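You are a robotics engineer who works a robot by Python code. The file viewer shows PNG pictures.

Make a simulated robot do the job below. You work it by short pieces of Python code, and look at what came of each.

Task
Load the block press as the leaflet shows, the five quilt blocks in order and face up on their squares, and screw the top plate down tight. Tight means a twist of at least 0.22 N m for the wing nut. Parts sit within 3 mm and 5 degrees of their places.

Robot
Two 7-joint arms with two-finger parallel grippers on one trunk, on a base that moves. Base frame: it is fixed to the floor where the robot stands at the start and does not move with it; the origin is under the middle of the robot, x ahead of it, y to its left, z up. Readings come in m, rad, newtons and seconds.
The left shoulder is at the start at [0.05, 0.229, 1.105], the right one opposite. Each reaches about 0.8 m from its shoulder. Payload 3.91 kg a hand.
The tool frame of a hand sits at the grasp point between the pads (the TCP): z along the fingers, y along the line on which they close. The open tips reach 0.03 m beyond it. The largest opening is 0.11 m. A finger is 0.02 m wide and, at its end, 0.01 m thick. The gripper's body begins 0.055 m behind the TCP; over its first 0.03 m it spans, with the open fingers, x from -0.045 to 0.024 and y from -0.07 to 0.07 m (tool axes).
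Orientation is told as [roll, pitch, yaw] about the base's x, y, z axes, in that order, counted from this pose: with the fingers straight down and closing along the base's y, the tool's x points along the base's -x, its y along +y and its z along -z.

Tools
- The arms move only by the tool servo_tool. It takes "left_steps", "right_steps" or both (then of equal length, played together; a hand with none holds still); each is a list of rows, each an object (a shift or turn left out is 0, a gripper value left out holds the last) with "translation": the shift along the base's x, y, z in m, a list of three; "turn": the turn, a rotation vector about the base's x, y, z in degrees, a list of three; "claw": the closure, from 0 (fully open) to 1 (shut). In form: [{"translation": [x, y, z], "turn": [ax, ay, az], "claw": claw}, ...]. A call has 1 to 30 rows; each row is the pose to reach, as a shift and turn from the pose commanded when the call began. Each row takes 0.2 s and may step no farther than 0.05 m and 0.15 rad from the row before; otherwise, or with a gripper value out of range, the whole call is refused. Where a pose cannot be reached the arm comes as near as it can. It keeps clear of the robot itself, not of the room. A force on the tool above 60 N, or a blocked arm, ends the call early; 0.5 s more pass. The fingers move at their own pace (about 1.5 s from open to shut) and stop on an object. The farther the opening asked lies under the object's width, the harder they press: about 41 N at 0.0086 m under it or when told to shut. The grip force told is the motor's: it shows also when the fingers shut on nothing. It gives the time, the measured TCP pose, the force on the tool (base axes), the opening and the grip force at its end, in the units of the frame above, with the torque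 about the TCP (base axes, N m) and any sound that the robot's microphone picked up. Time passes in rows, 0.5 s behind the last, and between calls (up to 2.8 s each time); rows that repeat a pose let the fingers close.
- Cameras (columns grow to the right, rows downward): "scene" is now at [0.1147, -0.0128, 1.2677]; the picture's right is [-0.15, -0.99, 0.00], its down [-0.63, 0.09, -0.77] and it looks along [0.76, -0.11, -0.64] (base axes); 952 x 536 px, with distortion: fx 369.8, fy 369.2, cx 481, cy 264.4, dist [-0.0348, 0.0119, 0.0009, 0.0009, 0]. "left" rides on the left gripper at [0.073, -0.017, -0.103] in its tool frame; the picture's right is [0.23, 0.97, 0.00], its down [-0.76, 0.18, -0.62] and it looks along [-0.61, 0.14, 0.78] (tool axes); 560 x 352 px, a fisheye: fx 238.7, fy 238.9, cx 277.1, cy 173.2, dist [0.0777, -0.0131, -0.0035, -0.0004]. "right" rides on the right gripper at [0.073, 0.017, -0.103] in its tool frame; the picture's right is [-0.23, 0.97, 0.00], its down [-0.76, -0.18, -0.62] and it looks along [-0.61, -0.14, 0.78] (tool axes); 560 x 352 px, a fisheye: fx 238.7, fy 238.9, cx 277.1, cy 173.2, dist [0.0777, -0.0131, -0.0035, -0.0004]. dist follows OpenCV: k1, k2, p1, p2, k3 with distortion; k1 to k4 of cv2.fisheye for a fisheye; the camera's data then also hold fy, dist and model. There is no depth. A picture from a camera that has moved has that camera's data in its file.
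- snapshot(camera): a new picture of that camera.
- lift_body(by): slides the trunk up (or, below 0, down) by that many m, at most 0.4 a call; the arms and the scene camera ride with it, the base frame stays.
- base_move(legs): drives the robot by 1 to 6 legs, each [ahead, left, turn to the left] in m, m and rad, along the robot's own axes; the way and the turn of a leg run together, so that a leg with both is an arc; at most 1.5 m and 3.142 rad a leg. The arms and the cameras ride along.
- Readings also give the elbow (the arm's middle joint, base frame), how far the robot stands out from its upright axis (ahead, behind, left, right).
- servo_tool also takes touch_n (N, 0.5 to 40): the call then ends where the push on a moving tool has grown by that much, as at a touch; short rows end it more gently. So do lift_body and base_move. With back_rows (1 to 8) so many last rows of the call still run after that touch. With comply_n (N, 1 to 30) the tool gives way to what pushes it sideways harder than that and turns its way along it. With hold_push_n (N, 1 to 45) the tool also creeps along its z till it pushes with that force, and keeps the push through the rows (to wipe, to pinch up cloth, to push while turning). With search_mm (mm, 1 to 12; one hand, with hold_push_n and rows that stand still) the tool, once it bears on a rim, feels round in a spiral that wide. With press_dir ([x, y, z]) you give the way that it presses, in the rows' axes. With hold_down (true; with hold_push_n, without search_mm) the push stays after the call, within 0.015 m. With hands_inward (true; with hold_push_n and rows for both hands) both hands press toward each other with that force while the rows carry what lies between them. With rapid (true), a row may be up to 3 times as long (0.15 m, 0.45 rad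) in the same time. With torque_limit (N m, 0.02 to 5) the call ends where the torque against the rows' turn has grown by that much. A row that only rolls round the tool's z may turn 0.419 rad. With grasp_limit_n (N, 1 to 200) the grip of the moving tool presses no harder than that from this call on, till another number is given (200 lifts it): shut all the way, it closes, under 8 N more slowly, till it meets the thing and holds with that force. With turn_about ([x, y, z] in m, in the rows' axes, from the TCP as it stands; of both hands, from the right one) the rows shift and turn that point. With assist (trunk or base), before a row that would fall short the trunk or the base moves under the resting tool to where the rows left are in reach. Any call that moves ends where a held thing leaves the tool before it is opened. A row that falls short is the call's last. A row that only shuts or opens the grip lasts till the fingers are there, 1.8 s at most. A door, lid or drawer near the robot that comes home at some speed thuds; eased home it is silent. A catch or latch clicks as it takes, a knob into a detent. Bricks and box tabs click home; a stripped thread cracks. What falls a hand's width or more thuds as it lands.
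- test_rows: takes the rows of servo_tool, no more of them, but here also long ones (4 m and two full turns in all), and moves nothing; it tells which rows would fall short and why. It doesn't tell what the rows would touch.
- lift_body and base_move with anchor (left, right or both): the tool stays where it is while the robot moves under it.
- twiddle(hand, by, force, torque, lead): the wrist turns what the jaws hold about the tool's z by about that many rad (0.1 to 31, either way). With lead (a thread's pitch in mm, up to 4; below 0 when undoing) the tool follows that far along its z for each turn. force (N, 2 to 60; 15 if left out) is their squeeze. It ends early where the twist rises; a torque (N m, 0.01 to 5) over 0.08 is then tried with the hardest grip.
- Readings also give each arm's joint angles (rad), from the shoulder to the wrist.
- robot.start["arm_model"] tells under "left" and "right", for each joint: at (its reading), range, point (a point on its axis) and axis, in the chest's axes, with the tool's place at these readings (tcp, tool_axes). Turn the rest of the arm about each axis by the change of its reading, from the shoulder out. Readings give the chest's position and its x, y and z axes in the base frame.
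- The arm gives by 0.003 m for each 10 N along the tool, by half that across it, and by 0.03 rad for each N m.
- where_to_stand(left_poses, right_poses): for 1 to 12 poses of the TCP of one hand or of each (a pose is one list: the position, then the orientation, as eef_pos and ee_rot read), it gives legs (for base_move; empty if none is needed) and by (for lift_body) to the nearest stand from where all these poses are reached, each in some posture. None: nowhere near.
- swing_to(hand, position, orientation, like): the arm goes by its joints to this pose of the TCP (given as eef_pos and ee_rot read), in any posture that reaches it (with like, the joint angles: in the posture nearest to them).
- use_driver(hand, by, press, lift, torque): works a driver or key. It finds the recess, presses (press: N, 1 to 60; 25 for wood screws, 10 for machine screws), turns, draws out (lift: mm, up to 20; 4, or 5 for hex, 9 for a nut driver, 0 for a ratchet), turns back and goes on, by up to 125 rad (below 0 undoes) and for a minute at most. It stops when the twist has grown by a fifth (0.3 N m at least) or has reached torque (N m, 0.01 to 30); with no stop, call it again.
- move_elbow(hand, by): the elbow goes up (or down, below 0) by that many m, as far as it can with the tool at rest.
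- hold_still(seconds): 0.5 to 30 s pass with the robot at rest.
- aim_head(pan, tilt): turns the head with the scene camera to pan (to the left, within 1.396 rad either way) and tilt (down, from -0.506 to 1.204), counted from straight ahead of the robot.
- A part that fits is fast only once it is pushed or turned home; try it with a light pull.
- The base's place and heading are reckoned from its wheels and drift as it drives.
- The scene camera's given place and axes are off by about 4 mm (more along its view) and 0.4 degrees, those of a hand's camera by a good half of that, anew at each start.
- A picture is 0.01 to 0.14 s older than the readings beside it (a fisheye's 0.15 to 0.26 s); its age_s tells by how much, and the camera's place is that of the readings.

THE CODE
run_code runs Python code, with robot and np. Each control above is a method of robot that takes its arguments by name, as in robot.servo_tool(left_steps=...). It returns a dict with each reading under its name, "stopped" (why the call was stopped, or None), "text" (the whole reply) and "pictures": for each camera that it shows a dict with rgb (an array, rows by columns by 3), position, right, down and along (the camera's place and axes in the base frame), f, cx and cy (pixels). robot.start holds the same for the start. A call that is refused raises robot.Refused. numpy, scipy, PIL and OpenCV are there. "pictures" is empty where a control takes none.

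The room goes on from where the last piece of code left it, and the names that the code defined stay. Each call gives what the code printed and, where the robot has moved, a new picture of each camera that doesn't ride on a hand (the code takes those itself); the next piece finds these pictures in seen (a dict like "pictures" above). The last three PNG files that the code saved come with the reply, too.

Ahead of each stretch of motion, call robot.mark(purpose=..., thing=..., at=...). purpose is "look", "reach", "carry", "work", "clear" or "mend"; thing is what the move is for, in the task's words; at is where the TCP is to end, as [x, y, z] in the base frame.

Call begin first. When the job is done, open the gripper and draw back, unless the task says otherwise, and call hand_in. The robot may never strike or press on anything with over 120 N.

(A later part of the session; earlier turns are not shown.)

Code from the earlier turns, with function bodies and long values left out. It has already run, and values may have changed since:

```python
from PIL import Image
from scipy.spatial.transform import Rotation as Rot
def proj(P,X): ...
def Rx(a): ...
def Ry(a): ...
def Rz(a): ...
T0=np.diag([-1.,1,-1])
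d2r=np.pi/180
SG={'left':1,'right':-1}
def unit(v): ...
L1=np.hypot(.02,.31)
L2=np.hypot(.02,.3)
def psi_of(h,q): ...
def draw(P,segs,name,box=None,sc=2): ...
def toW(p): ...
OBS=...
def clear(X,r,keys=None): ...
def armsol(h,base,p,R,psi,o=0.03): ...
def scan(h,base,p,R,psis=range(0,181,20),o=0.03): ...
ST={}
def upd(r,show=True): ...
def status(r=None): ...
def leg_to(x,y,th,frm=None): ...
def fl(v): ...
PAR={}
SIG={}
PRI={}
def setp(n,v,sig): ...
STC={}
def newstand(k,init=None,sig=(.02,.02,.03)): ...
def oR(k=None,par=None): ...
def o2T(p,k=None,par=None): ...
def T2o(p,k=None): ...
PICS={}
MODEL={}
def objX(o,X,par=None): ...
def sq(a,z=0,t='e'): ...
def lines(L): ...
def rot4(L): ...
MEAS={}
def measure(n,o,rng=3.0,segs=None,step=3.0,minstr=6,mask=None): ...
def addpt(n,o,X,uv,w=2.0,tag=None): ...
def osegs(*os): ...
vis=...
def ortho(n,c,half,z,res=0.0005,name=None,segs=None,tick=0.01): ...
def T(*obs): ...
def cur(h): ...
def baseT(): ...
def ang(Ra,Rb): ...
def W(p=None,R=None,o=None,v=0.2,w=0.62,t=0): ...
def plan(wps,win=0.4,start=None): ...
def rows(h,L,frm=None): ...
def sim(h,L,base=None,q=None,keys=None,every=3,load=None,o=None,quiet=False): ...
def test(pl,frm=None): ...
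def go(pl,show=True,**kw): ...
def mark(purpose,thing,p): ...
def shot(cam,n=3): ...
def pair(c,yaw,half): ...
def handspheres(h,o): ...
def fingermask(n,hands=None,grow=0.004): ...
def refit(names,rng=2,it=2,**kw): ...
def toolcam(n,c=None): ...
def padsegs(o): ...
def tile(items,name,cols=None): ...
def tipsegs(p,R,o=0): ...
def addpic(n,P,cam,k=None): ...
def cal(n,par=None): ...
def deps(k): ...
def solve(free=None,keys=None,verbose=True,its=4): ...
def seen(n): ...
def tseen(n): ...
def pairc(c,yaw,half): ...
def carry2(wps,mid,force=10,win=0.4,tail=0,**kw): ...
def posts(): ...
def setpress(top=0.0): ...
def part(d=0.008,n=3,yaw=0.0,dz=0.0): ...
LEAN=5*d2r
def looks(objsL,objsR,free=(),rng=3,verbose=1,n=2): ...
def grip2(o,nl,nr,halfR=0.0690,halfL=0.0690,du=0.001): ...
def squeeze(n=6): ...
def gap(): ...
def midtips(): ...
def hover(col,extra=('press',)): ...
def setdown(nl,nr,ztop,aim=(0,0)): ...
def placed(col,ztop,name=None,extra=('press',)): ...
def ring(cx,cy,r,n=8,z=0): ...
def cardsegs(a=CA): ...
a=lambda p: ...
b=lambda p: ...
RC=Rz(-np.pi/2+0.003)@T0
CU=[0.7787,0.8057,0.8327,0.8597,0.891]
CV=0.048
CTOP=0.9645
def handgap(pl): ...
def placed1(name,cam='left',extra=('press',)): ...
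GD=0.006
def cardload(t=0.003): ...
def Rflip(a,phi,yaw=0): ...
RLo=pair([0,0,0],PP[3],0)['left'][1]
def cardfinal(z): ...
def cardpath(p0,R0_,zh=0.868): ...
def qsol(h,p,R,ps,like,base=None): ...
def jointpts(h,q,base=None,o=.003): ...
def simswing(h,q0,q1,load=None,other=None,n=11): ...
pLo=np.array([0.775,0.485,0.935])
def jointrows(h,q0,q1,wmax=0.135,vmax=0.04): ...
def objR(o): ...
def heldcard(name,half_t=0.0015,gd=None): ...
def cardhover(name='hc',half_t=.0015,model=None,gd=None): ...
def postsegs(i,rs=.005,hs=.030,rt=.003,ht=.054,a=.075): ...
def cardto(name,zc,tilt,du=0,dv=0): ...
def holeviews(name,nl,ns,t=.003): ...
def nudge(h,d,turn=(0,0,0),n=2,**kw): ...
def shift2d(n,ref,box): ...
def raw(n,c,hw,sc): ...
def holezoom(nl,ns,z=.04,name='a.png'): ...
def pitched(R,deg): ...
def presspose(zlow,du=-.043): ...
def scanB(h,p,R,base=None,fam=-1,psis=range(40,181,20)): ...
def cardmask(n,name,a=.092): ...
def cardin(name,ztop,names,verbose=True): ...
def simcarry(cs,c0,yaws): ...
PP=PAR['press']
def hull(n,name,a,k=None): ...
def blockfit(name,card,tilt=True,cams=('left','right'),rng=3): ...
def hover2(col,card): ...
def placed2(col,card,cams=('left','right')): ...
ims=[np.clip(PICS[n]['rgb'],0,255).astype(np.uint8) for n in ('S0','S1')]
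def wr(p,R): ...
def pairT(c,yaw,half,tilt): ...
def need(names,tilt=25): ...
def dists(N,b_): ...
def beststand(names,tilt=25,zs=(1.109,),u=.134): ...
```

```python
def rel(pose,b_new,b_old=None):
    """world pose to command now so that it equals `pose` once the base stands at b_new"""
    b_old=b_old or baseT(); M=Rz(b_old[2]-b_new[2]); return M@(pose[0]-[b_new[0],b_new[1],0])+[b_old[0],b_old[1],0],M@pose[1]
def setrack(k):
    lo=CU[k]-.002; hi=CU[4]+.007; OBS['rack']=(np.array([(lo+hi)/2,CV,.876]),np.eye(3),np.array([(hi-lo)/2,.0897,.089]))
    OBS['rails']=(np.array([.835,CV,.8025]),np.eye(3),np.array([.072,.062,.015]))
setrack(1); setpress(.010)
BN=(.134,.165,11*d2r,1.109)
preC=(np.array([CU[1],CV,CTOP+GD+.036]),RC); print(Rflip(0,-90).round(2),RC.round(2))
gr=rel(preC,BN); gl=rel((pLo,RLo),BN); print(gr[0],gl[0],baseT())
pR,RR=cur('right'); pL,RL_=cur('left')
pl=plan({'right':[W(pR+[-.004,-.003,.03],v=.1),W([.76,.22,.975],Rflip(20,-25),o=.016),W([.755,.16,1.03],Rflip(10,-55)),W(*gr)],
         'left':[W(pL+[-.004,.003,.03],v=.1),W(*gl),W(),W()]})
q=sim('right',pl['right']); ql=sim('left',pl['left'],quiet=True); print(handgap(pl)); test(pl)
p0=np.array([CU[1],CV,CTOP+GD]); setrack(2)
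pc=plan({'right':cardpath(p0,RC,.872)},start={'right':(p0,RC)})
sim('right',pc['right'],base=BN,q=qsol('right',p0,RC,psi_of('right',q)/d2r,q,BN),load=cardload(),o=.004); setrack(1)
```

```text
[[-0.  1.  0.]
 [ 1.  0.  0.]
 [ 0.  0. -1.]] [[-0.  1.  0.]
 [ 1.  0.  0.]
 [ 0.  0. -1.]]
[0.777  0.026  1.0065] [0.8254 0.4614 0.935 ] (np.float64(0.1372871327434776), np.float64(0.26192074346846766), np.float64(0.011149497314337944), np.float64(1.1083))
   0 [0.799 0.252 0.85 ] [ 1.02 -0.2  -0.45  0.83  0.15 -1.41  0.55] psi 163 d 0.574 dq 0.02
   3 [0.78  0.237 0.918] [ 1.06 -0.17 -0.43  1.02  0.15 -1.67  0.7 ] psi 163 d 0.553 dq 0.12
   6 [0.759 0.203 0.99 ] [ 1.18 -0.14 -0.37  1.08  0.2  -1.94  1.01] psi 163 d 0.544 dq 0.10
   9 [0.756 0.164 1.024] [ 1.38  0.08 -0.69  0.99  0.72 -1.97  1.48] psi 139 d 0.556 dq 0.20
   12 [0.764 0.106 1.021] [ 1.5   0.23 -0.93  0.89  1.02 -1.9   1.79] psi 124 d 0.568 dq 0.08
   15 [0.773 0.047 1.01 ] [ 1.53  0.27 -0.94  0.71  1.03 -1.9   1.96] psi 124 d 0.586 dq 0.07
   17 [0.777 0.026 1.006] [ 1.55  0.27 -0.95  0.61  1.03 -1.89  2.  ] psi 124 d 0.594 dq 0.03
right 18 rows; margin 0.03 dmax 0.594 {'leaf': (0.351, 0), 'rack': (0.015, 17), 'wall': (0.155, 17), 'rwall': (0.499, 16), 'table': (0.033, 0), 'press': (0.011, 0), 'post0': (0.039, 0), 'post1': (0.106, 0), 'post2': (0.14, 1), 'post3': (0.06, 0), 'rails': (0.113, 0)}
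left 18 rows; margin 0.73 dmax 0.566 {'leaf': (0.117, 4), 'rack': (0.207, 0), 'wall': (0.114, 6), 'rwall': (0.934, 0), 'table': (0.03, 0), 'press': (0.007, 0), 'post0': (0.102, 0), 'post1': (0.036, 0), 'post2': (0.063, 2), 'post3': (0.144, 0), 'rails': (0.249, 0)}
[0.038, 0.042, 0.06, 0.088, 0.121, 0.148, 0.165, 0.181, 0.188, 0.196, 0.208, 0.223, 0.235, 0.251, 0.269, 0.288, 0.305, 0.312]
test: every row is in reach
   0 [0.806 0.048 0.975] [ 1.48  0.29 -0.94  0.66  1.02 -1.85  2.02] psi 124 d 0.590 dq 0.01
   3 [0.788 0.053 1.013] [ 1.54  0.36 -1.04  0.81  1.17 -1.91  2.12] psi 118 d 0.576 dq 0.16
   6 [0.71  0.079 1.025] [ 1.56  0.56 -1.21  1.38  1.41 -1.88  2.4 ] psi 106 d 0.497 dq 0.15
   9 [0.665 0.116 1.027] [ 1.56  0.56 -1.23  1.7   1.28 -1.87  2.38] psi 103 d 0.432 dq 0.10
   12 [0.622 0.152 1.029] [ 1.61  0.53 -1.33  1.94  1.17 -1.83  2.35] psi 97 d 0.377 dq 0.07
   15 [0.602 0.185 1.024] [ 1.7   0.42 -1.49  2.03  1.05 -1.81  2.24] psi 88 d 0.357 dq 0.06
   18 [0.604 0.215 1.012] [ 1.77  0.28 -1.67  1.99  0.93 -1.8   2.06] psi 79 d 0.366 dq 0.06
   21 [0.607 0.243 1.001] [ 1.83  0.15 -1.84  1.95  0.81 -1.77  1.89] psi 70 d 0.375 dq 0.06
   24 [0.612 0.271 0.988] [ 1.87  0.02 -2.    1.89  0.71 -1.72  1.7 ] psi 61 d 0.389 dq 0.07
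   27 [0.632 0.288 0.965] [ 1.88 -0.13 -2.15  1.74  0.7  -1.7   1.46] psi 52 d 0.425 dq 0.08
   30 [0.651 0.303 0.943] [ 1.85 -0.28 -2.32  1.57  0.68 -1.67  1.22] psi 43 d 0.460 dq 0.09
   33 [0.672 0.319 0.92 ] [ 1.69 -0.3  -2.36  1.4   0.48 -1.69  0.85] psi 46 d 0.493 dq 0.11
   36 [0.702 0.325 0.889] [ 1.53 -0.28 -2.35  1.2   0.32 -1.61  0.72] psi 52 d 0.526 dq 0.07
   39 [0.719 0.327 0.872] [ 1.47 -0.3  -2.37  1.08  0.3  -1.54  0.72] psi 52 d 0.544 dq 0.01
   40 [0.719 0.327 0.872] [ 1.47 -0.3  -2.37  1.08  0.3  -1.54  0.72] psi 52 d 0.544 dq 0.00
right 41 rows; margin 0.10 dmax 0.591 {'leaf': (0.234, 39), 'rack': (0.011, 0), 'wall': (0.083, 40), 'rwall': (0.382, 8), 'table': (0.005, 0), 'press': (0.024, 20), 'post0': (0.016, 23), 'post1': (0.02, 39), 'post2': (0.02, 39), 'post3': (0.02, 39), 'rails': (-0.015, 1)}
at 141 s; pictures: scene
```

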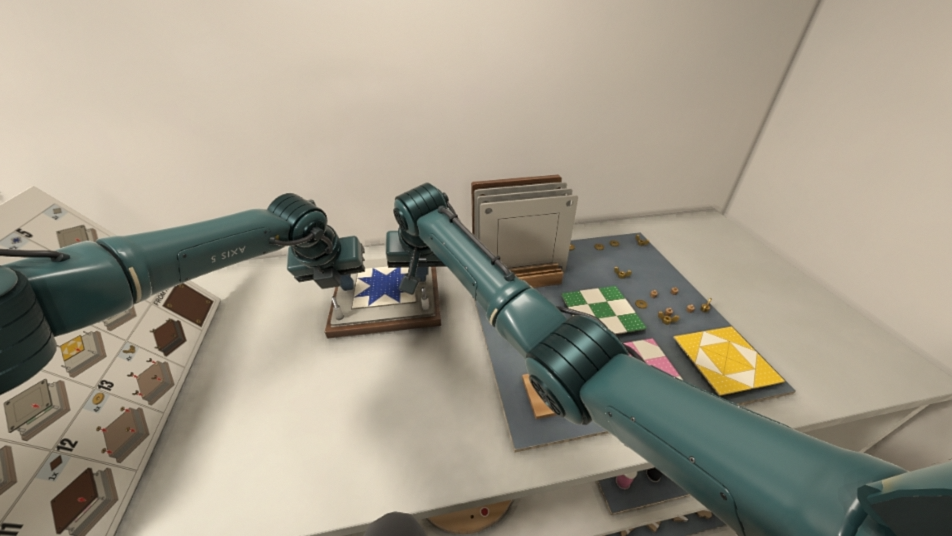

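```python
def drive(b_new,k,**kw):
    x0,y0,t0=ST['robot x, y, heading']; tT=t0+np.arctan2(oR()[1,0],oR()[0,0]); o=T2o([b_new[0],b_new[1],0]); th=t0+b_new[2]-tT
    lg=leg_to(o[0],o[1],th); print('leg',np.round(lg,4))
    s=PAR['st%d'%CUR].copy(); c_old=STC[CUR].copy()
    r=upd(robot.base_move(legs=[lg],**kw))
    c=np.array(list(ST['robot x, y, heading'][:2])+[0.]); d=(c-c_old)@Rz(s[2]).T+c_old+[s[0],s[1],0]-c
    newstand(k,[d[0],d[1],s[2]],sig=(.01,.01,.02)); print('base T',np.round(baseT(),4)); return r
pl=plan({'right':[W(pR+[-.004,-.003,.03],v=.1),W([.765,.225,.97],Rflip(25,-25),o=.016),W([.76,.16,1.02],Rflip(17,-55)),W(*gr)],
         'left':[W(pL+[-.004,.003,.03],v=.1),W(*gl),W(),W()]})
sim('right',pl['right'],quiet=True)
mark('reach','card',preC[0]); r=go(pl)
if not r['stopped']: drive(BN,2)
```

```text
right 18 rows; margin 0.02 dmax 0.594 {'leaf': (0.351, 0), 'rack': (0.015, 17), 'wall': (0.155, 17), 'rwall': (0.499, 15), 'table': (0.033, 0), 'press': (0.011, 0), 'post0': (0.039, 0), 'post1': (0.106, 0), 'post2': (0.14, 1), 'post3': (0.06, 0), 'rails': (0.113, 0)}
t 144.7 stopped: None base [0.165, 0.2441, -0.107] chest z 1.1095
  left [0.875  0.3592 0.9348] [  5.6  24.8 162.9] F [-0.4, 0.0, 0.4] T [0.02, 0.02, 0.0] open 0.0 grip 31.7 
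     q [1.606, 0.429, -1.663, 0.892, -1.517, 1.089, 0.251] psi 85
  right [ 0.7726 -0.067   1.0063] [   0.3    0.1 -107.3] F [-0.6, 0.4, -0.2] T [-0.01, 0.02, -0.01] open 0.016 grip 0.1 
     q [1.445, 0.155, -0.436, 0.616, 0.499, -1.993, 1.887] psi 154
  >> left joints allow a turn about the tool's z of: [3.142, -2.793]
  >> right joints allow a turn about the tool's z of: [1.222, -4.887]
  >> stops so far: 1
leg [-0.0118 -0.0958  0.1784]
t 146.5 stopped: None base [0.1508, 0.1478, 0.072] chest z 1.1098
  left [0.8278 0.3898 0.9347] [  5.6  24.8 173.2] F [0.0, 0.2, 0.4] T [0.01, -0.04, 0.01] open 0.0 grip 32.0 
     q [1.606, 0.429, -1.663, 0.892, -1.517, 1.089, 0.251] psi 85
  right [ 0.8046 -0.0472  1.0047] [  0.1  -0.1 -96.5] F [-0.2, 0.2, -0.7] T [-0.02, 0.04, 0.01] open 0.016 grip 0.2 
     q [1.443, 0.155, -0.436, 0.616, 0.499, -1.993, 1.887] psi 154
  >> stops so far: 1
base T [0.1341 0.1645 0.1933 1.1098]
at 146 s; pictures: scene
```

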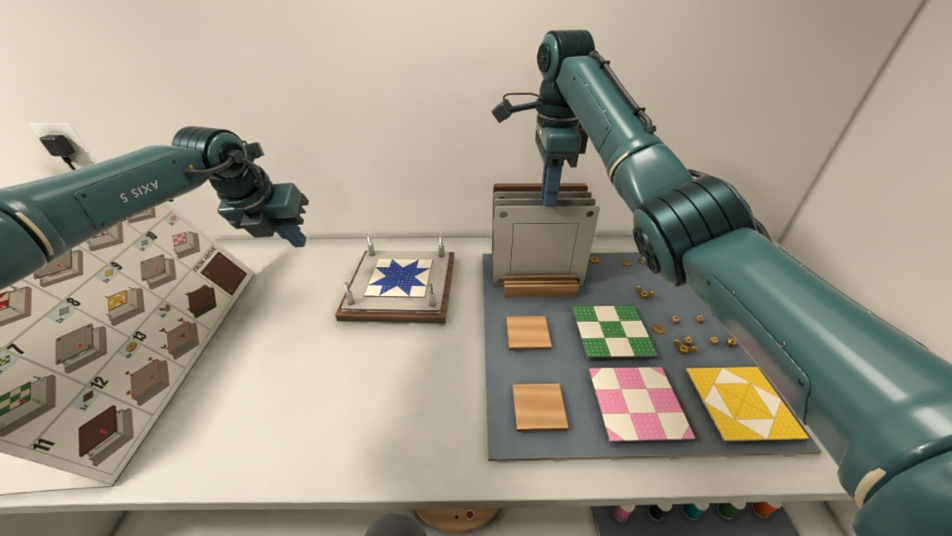

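```python
def reloc(objsS,objsL=(),objsR=(),topcard=None,rng=5,verbose=1):
    ns_=[shot('scene',3)]; vis[ns_[0]]=list(objsS)
    for c,ob in (('left',objsL),('right',objsR)):
        n=shot(c,3); vis[n]=list(ob); ns_.append(n); SIG['e_'+n][:]=[.001]*3+[.002]*3
    for n in ns_: fingermask(n)
    for it in range(4):
        for n in ns_:
            for o in vis[n]:
                k=PICS[n]['mask']
                if o=='rim' and topcard: k=hull(n,topcard,.091)
                measure(n,o,(rng,3,2,1.5)[it],mask=k,minstr=6)
        solve(['st%d'%CUR]+['e_'+n for n in ns_],verbose=verbose and it==3)
    print('base T',np.round(baseT(),4))
    for n in ns_: draw(cal(n),osegs(*vis[n]) if vis[n] else [],{'S':'a','L':'l','R':'r'}[n[0]]+'.png',None,1.5 if n[0]=='S' else 2)
    return ns_
ns,nl,nr=reloc(['green','pink','blue_in'],['blue_in','rim','green','pink'],['green'],'c1')
print('right',cur('right')[0],tseen(nr)[0])
```

```text
st2 [0.0013 0.0007 0.0029] +- [0.0006 0.0009 0.0012]
e_S87 [-0.0006 -0.0001  0.0003  0.0003  0.0001  0.0004] +- [0.0006 0.0006 0.0005 0.0009]
e_L88 [ 0.0004  0.0008  0.001   0.001  -0.0003 -0.0013] +- [0.0007 0.0007 0.0004 0.0008]
e_R89 [ 0.0008 -0.0005 -0.0004  0.     -0.0011  0.0003] +- [0.0007 0.0007 0.0008 0.0017]
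{}
base T [0.1347 0.1655 0.1908 1.1098]
right [0.8062 0.0484 1.0047] [0.8071 0.048  1.005 ]
at 146 s; pictures: a.png, l.png, r.png
```

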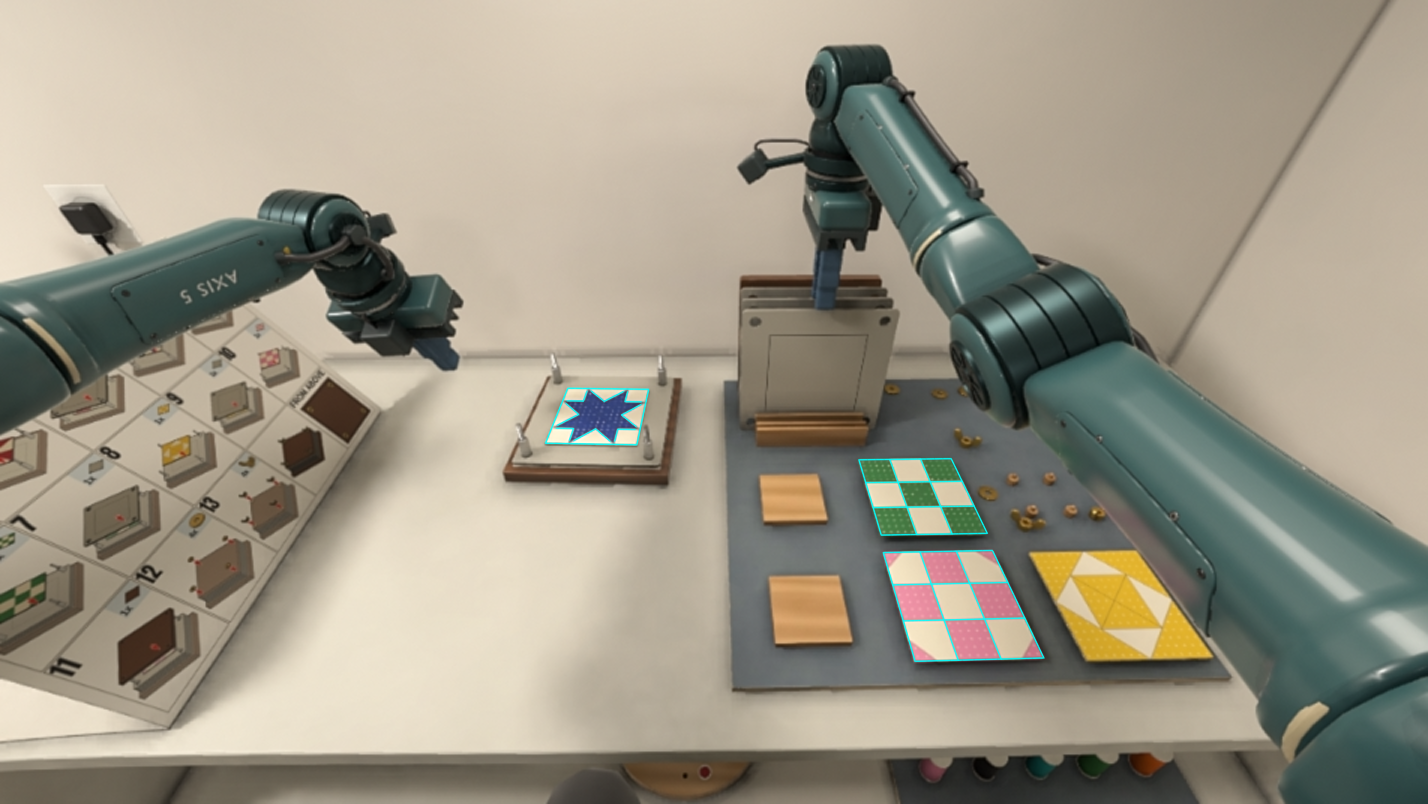

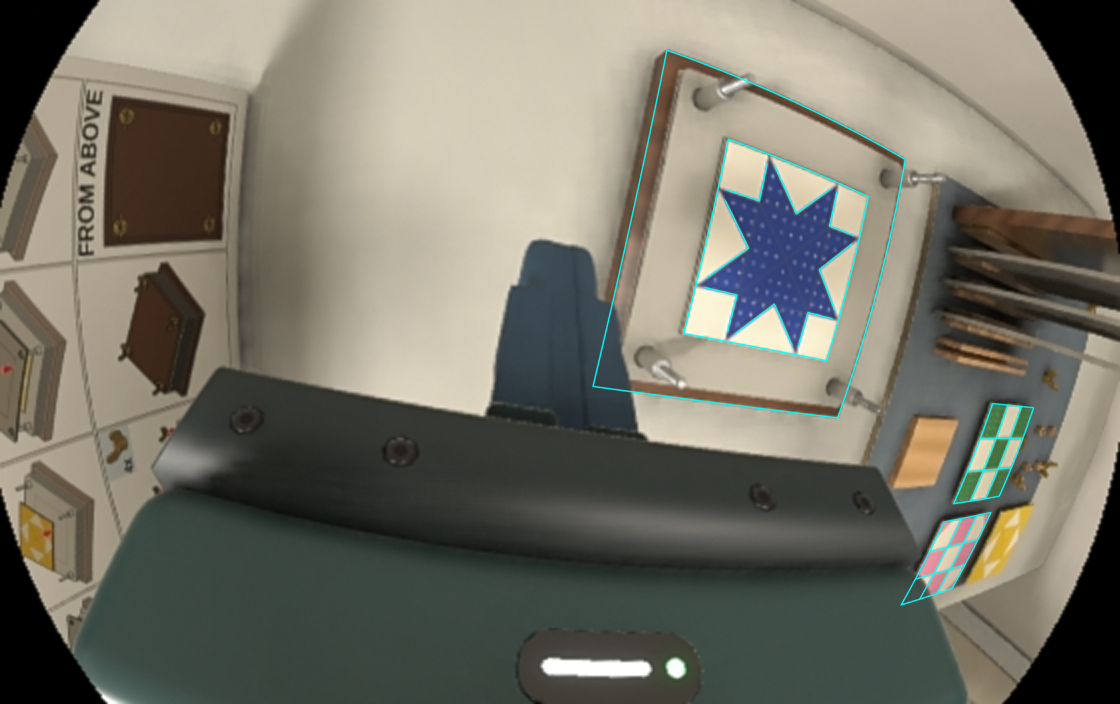

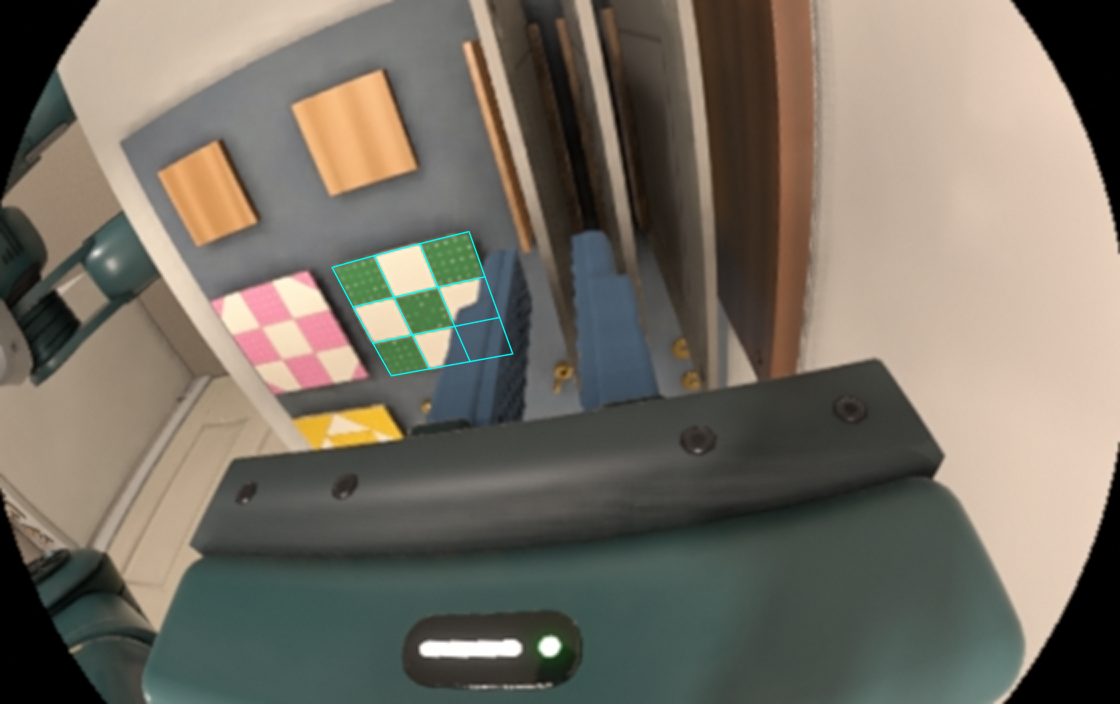

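```python
def topedges(n,ks,name='r.png'):
    S_=[]
    for k in ks:
        t=.002 if k<4 else .006; zt=CTOP if k<4 else CTOP+.010
        S_+=[(np.array([CU[k]+s*t,CV-.08,zt]),np.array([CU[k]+s*t,CV+.08,zt])) for s in(-1,1)]
    draw(cal(n),S_,name,(200,0,440,220),5)
topedges(nr,(1,2,3,4))
```

```text
at 146 s; pictures: r.png
```

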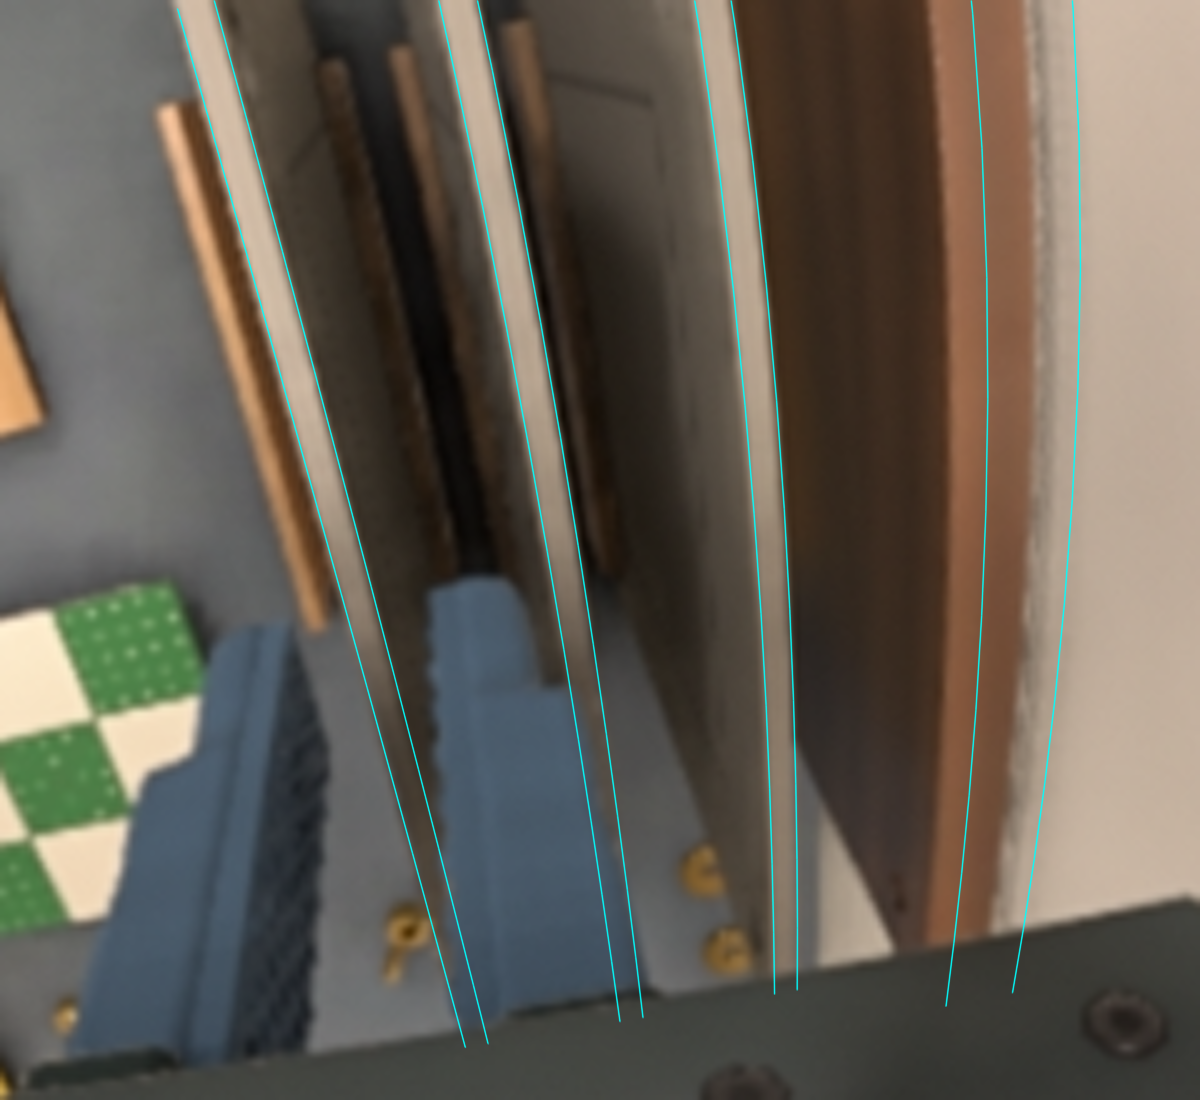

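```python
def graspcard(k,nr,gd=GD,ztop=CTOP):
    D=tseen(nr)[0]-cur('right')[0]; g=np.array([CU[k],CV,ztop+gd])-D*[1,1,.5]
    mark('reach','card' if k<4 else 'top plate',g)
    L=plan({'right':[W(g,RC,v=.06)]},win=.3)['right']; L.append((L[-1][0],L[-1][1],0.))
    return go({'right':L})
graspcard(1,nr)
p0,R0_=cur('right'); setrack(2)
def cardpath2(p0,R0_,zh=.872,lift=.04):
    pf,Rf=cardfinal(zh)
    return [W(p0+[0,0,lift],v=.08),W([p0[0]-.075,p0[1]+.022,p0[2]+lift+.015],Rflip(6,-85),v=.16),W([0.60,0.17,1.04],Rflip(37,-40)),W([0.61,0.27,1.0],Rflip(70,25)),W(pf+[-.045,-.005,.045],Rf,v=.15),W(pf,v=.08),W(t=.3)]
pc=plan({'right':cardpath2(p0,R0_)})
sim('right',pc['right'],load=cardload(),o=.004,quiet=True); test(pc); test({'right':pc['right'][:21]})
X=np.array([p+R@[0,0,.185] for p,R,o in pc['right'][:10]]); print(X.round(4))
```

```text
t 148.2 stopped: None base [0.1508, 0.1475, 0.072] chest z 1.1098
  left [0.8277 0.3896 0.9347] [  5.6  24.8 173.2] F [-0.5, 0.2, -0.5] T [0.0, 0.0, 0.01] open 0.0 grip 31.8 
     q [1.606, 0.429, -1.663, 0.892, -1.517, 1.089, 0.251] psi 85
  right [ 0.8045 -0.0482  0.9719] [  0.1   0.1 -96.5] F [0.2, -0.4, 0.2] T [-0.01, 0.03, 0.02] open 0.0036 grip 41.4 
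     q [1.356, 0.168, -0.428, 0.686, 0.496, -1.969, 1.901] psi 154
  >> right joints allow a turn about the tool's z of: [1.222, -5.061]
  >> stops so far: 1
right 40 rows; margin 0.06 dmax 0.591 {'leaf': (0.234, 38), 'rack': (0.011, 1), 'wall': (0.083, 39), 'rwall': (0.381, 8), 'table': (0.007, 0), 'press': (0.035, 18), 'post0': (0.018, 22), 'post1': (0.02, 38), 'post2': (0.02, 38), 'post3': (0.02, 38), 'rails': (-0.014, 1)}
test: every row is in reach
test: every row is in reach
[[0.8066 0.0476 0.7911]
 [0.8066 0.0476 0.8031]
 [0.8055 0.048  0.818 ]
 [0.7949 0.052  0.8289]
 [0.7741 0.06   0.836 ]
 [0.7557 0.0687 0.8417]
 [0.7462 0.0775 0.8462]
 [0.7418 0.0873 0.8506]
 [0.7374 0.0985 0.856 ]
 [0.7329 0.111  0.8622]]
at 148 s; pictures: scene
```

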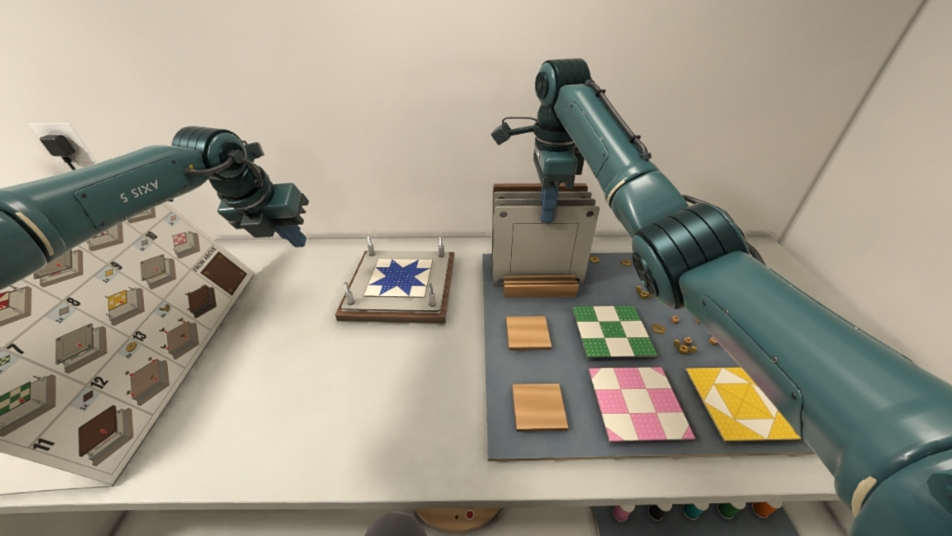

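```python
def cardpath3(p0,zh=.872):
    pf,Rf=cardfinal(zh); y=PAR['press'][3]; w=.72
    return [W([p0[0]-.075,p0[1]+.022,p0[2]+.02],Rflip(8,-82),v=.19,w=w),W([0.60,0.17,1.04],Rflip(37,-40),w=w),W([0.605,0.265,1.005],Rflip(70,25),w=w),W(pf+[-.04,-.005,.045],Rflip(87,78,y),w=w),W(pf,Rf,v=.11,w=w),W(t=.25)]
p1=p0+[0,0,.040]
pc=plan({'right':cardpath3(p1)},start={'right':(p1,R0_)})
sim('right',pc['right'],load=cardload(.004),o=.004,quiet=True)
mark('carry','card',cardfinal(.872)[0])
r=go(plan({'right':[W(p1,v=.08)]},win=.3))
pc=plan({'right':cardpath3(cur('right')[0])}); print(len(pc['right']))
tx=robot.test_rows(right_steps=rows('right',pc['right'][:30]))['text']; print(tx)
if not r['stopped'] and 'every row' in tx and cur('right')[0][2]>p0[2]+.034: go(pc)
```

```text
right 30 rows; margin -0.00 dmax 0.583 {'leaf': (0.234, 29), 'rack': (0.026, 0), 'wall': (0.082, 28), 'rwall': (0.385, 4), 'table': (0.03, 28), 'press': (0.039, 13), 'post0': (0.02, 29), 'post1': (0.02, 29), 'post2': (0.02, 29), 'post3': (0.02, 29), 'rails': (0.012, 0)}
t 149.4 stopped: None base [0.1508, 0.1475, 0.072] chest z 1.1098
  left [0.8277 0.3897 0.9347] [  5.6  24.8 173.2] F [0.5, 0.3, -0.2] T [0.01, 0.02, 0.01] open 0.0 grip 31.6 
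     q [1.606, 0.429, -1.663, 0.892, -1.517, 1.089, 0.251] psi 85
  right [ 0.8045 -0.0479  1.0099] [  0.1   0.1 -96.5] F [0.5, -0.4, -2.2] T [0.02, -0.01, -0.04] open 0.0036 grip 41.3 
     q [1.45, 0.152, -0.424, 0.616, 0.489, -2.002, 1.881] psi 155
  >> right joints allow a turn about the tool's z of: [1.047, -4.887]
  >> stops so far: 1
30
every row is in reach
t 155.7 stopped: None base [0.1508, 0.1475, 0.072] chest z 1.1114
  left [0.8278 0.3898 0.9343] [  5.5  24.8 173.2] F [0.4, 0.0, -0.4] T [0.01, 0.01, -0.02] open 0.0 grip 31.5 
     q [1.607, 0.429, -1.681, 0.892, -1.504, 1.077, 0.251] psi 84
  right [0.7504 0.2401 0.8742] [-90.   -0.1  81.1] F [-0.1, -0.1, -0.3] T [0.01, 0.09, 0.02] open 0.0036 grip 41.0 
     q [1.4, -0.241, -2.244, 1.082, 0.15, -1.559, 0.637] psi 62
  >> right joints allow a turn about the tool's z of: [2.967, -3.84]
  >> stops so far: 1
at 156 s; pictures: scene
```

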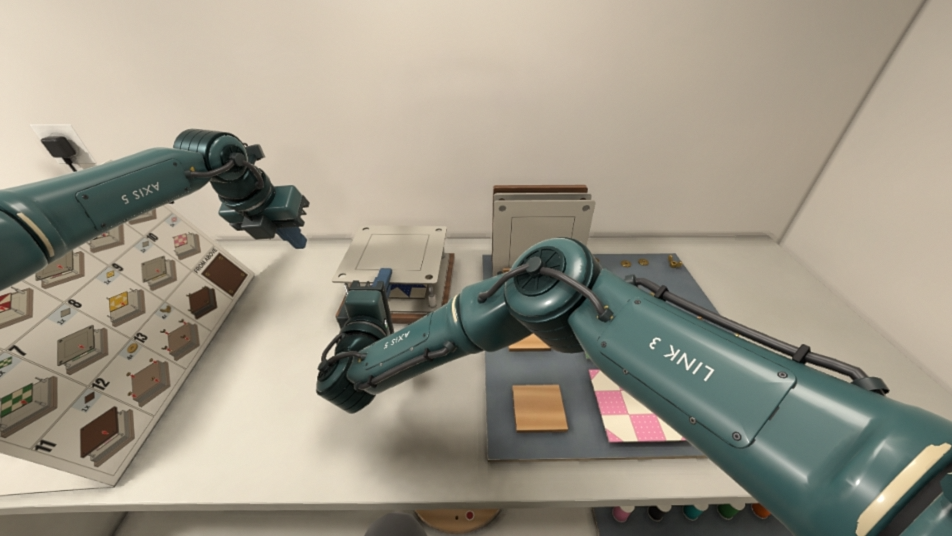

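```python
REF={'left':nl,'scene':ns}
def cardmeas(name='hc',half_t=.002,model=None,gd=None,statics=('green','pink'),top='c1',first=True,a=.0897):
    if first: heldcard(name,half_t,gd)
    else: PRI[name][:]=PAR[name]
    if model: MODEL[name]=model
    nl=shot('left',4); ns=shot('scene',4)
    for n in (nl,ns):
        fingermask(n); e=PAR['e_'+REF[PICS[n]['cam']]]; PAR['e_'+n][:]=e; PRI['e_'+n][:]=e; SIG['e_'+n][:]=[.0003]*3+[.0006]*3
    for it in range(4):
        for n in (nl,ns):
            measure(n,name,(4,2.5,1.5,1.5)[it],minstr=3,mask=PICS[n]['mask'])
            k=hull(n,name,a+.005)
            if n==nl:
                measure(n,'rim',2 if it==0 else 1.5,minstr=8,mask=hull(n,top,.091,k))
                for o in statics: measure(n,o,1.5,mask=k)
        solve([name,'e_'+nl,'e_'+ns],verbose=it==3)
    for n in (nl,ns): del MEAS[(n,name)]
    hc=objX(name,[(sx*.075,sy*.075,-2*half_t) for sx,sy in ((-1,-1),(-1,1),(1,1),(1,-1))]); print('holes - post tops (mm)\n',((hc-posts()-[0,0,.055])*1000).round(1))
    p,R=cur('right'); print('centre in tool',(R.T@(PAR[name][:3]-p)).round(4))
    ps=[(p,p+[0,0,.055]) for p in posts()]
    draw(cal(nl),osegs(name,'rim')+ps,'l.png',(280,0,540,240),5); c=proj(cal(ns),PAR[name][:3])[0].astype(int)
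    draw(cal(ns),osegs(name)+ps,'a.png',(c[0]-80,c[1]-50,c[0]+80,c[1]+80),7)
    return nl,ns
nl,ns=cardmeas()
```

```text
hc [ 0.8128  0.325   0.8735 -0.036   1.0002 -0.0004  0.0012] +- [0.0002 0.0003 0.0003 0.0021]
e_L90 [ 0.0004  0.0006  0.0013  0.0002 -0.0003 -0.0014] +- [0.0002 0.0002 0.0002 0.0004]
e_S91 [-0.0005  0.0001  0.0003  0.0007 -0.0002  0.0008] +- [0.0003 0.0003 0.0003 0.0006]
{}
holes - post tops (mm)
 [[-1.2  1.5 16.7]
 [-2.   1.8 16.9]
 [-1.7  2.6 16.9]
 [-1.   2.3 16.7]]
centre in tool [-0.0011  0.0006  0.0943]
at 156 s; pictures: l.png, a.png
```

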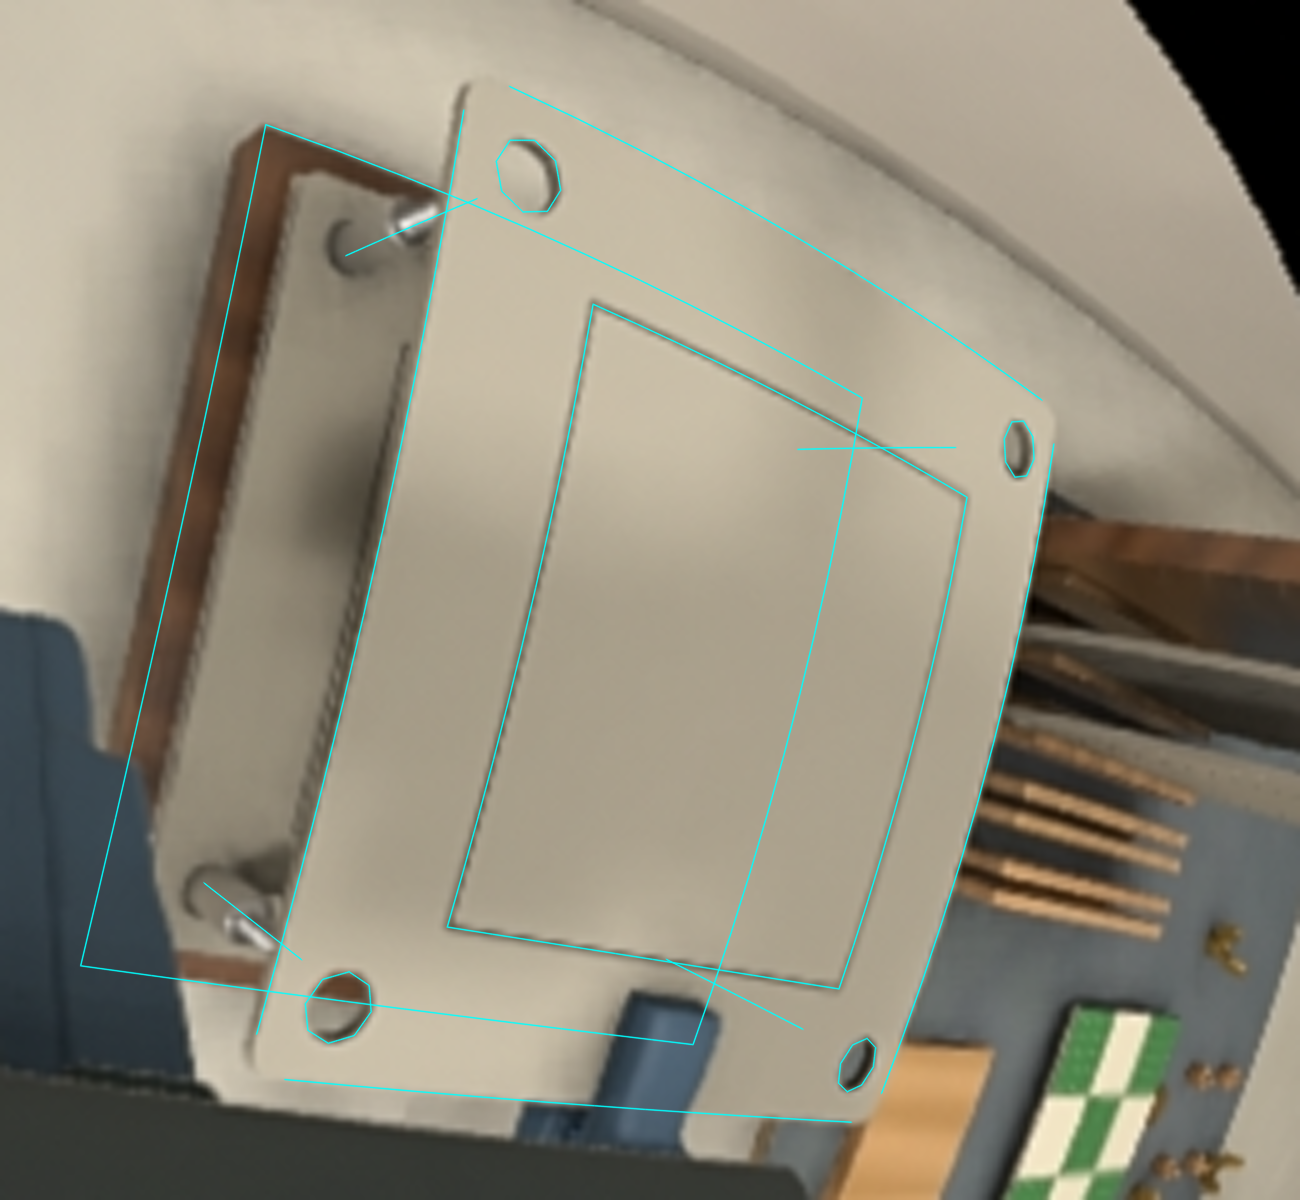

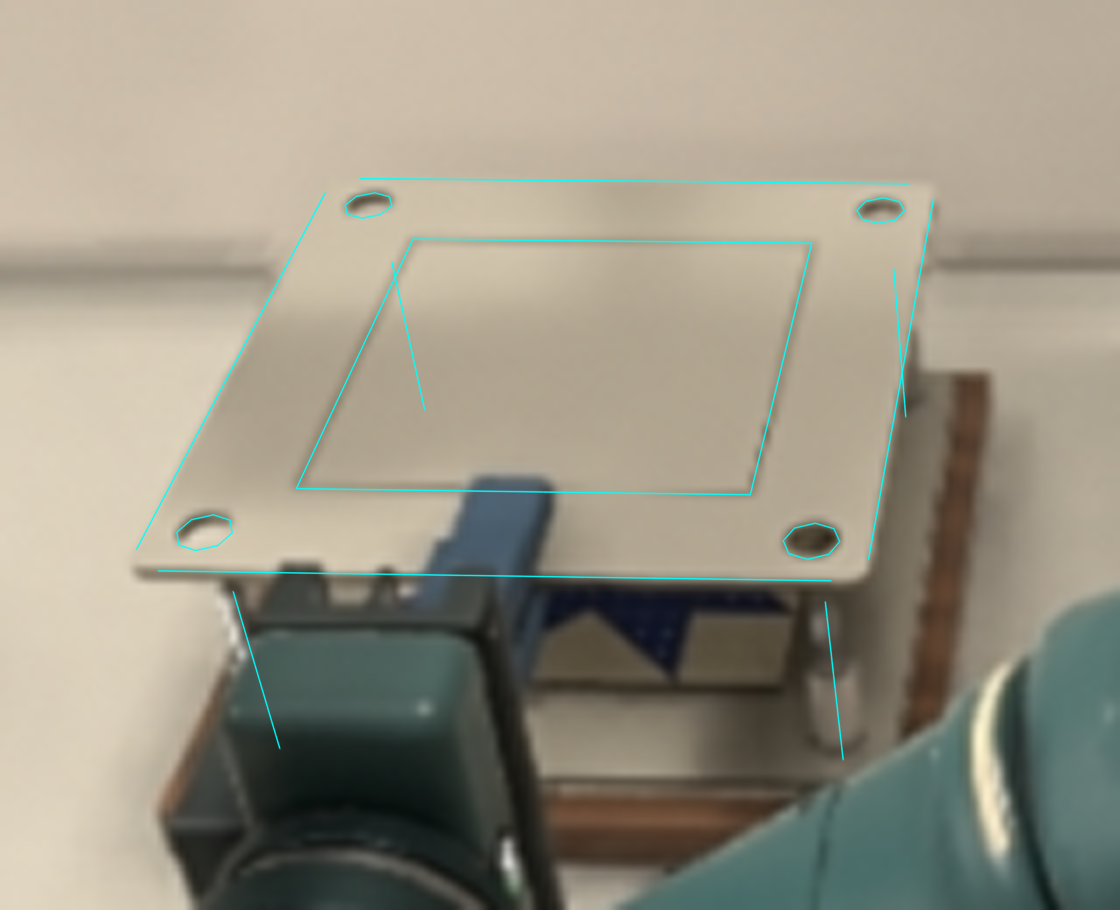

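```python
def cardmove(name,steps,du=0,dv=0,**kw):
    """steps: (z of top-face centre, tilt deg)"""
    L=[(*cardto(name,z,t,du,dv),None) for z,t in steps]; p0,R0_=cur('right'); Rc=objR(name); c=R0_.T@(PAR[name][:3]-p0); M=R0_.T@Rc
    r=go({'right':L},**kw); p,R=cur('right'); e=Rot.from_matrix(R@M).as_euler('ZYX'); PAR[name][:3]=p+R@c; PAR[name][3]=e[0]; PAR[name][5:7]=e[1:]
    return r
mark('carry','card',cardto('hc',.8425,1.5)[0])
r=cardmove('hc',[(.870,0),(.865,0),(.860,0),(.855,.3),(.850,.7),(.846,1.1),(.8425,1.5),(.8425,1.5)],touch_n=3)
print(cur('right')[0])
nl,ns=cardmeas(first=False); holezoom(nl,ns,.044,'b.png')
```

```text
t 157.5 stopped: None base [0.1508, 0.1474, 0.072] chest z 1.1073
  left [0.8277 0.3896 0.9348] [  5.6  24.8 173.2] F [0.2, 0.0, -0.6] T [0.0, 0.0, -0.01] open 0.0 grip 32.0 
     q [1.616, 0.429, -1.679, 0.892, -1.501, 1.084, 0.251] psi 84
  right [0.7528 0.2374 0.8451] [-88.6  -0.2  80.5] F [0.1, 0.4, -1.8] T [0.02, 0.08, 0.01] open 0.0036 grip 41.3 
     q [1.262, -0.201, -2.101, 1.011, -0.023, -1.531, 0.55] psi 75
  >> right joints allow a turn about the tool's z of: [2.793, -3.84]
  >> stops so far: 1
[0.7213 0.3249 0.8451]
hc [ 0.8145  0.3216  0.8438 -0.0456  1.0006  0.0241 -0.0019] +- [0.0002 0.0003 0.0003 0.0023]
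e_L92 [ 0.0003  0.0006  0.0008  0.0011 -0.0003 -0.0014] +- [0.0002 0.0003 0.0002 0.0004]
e_S93 [-0.0005  0.0002  0.0004  0.0009 -0.0005  0.0011] +- [0.0003 0.0003 0.0003 0.0006]
{'L92/rim': (3, 0.83)}
holes - post tops (mm)
 [[ -0.3  -1.2 -11. ]
 [  0.4  -0.9 -11.3]
 [  0.6  -1.6 -14.9]
 [ -0.1  -1.9 -14.6]]
centre in tool [-0.0011 -0.001   0.0933]
at 158 s; pictures: scene, l.png, a.png, b.png
```

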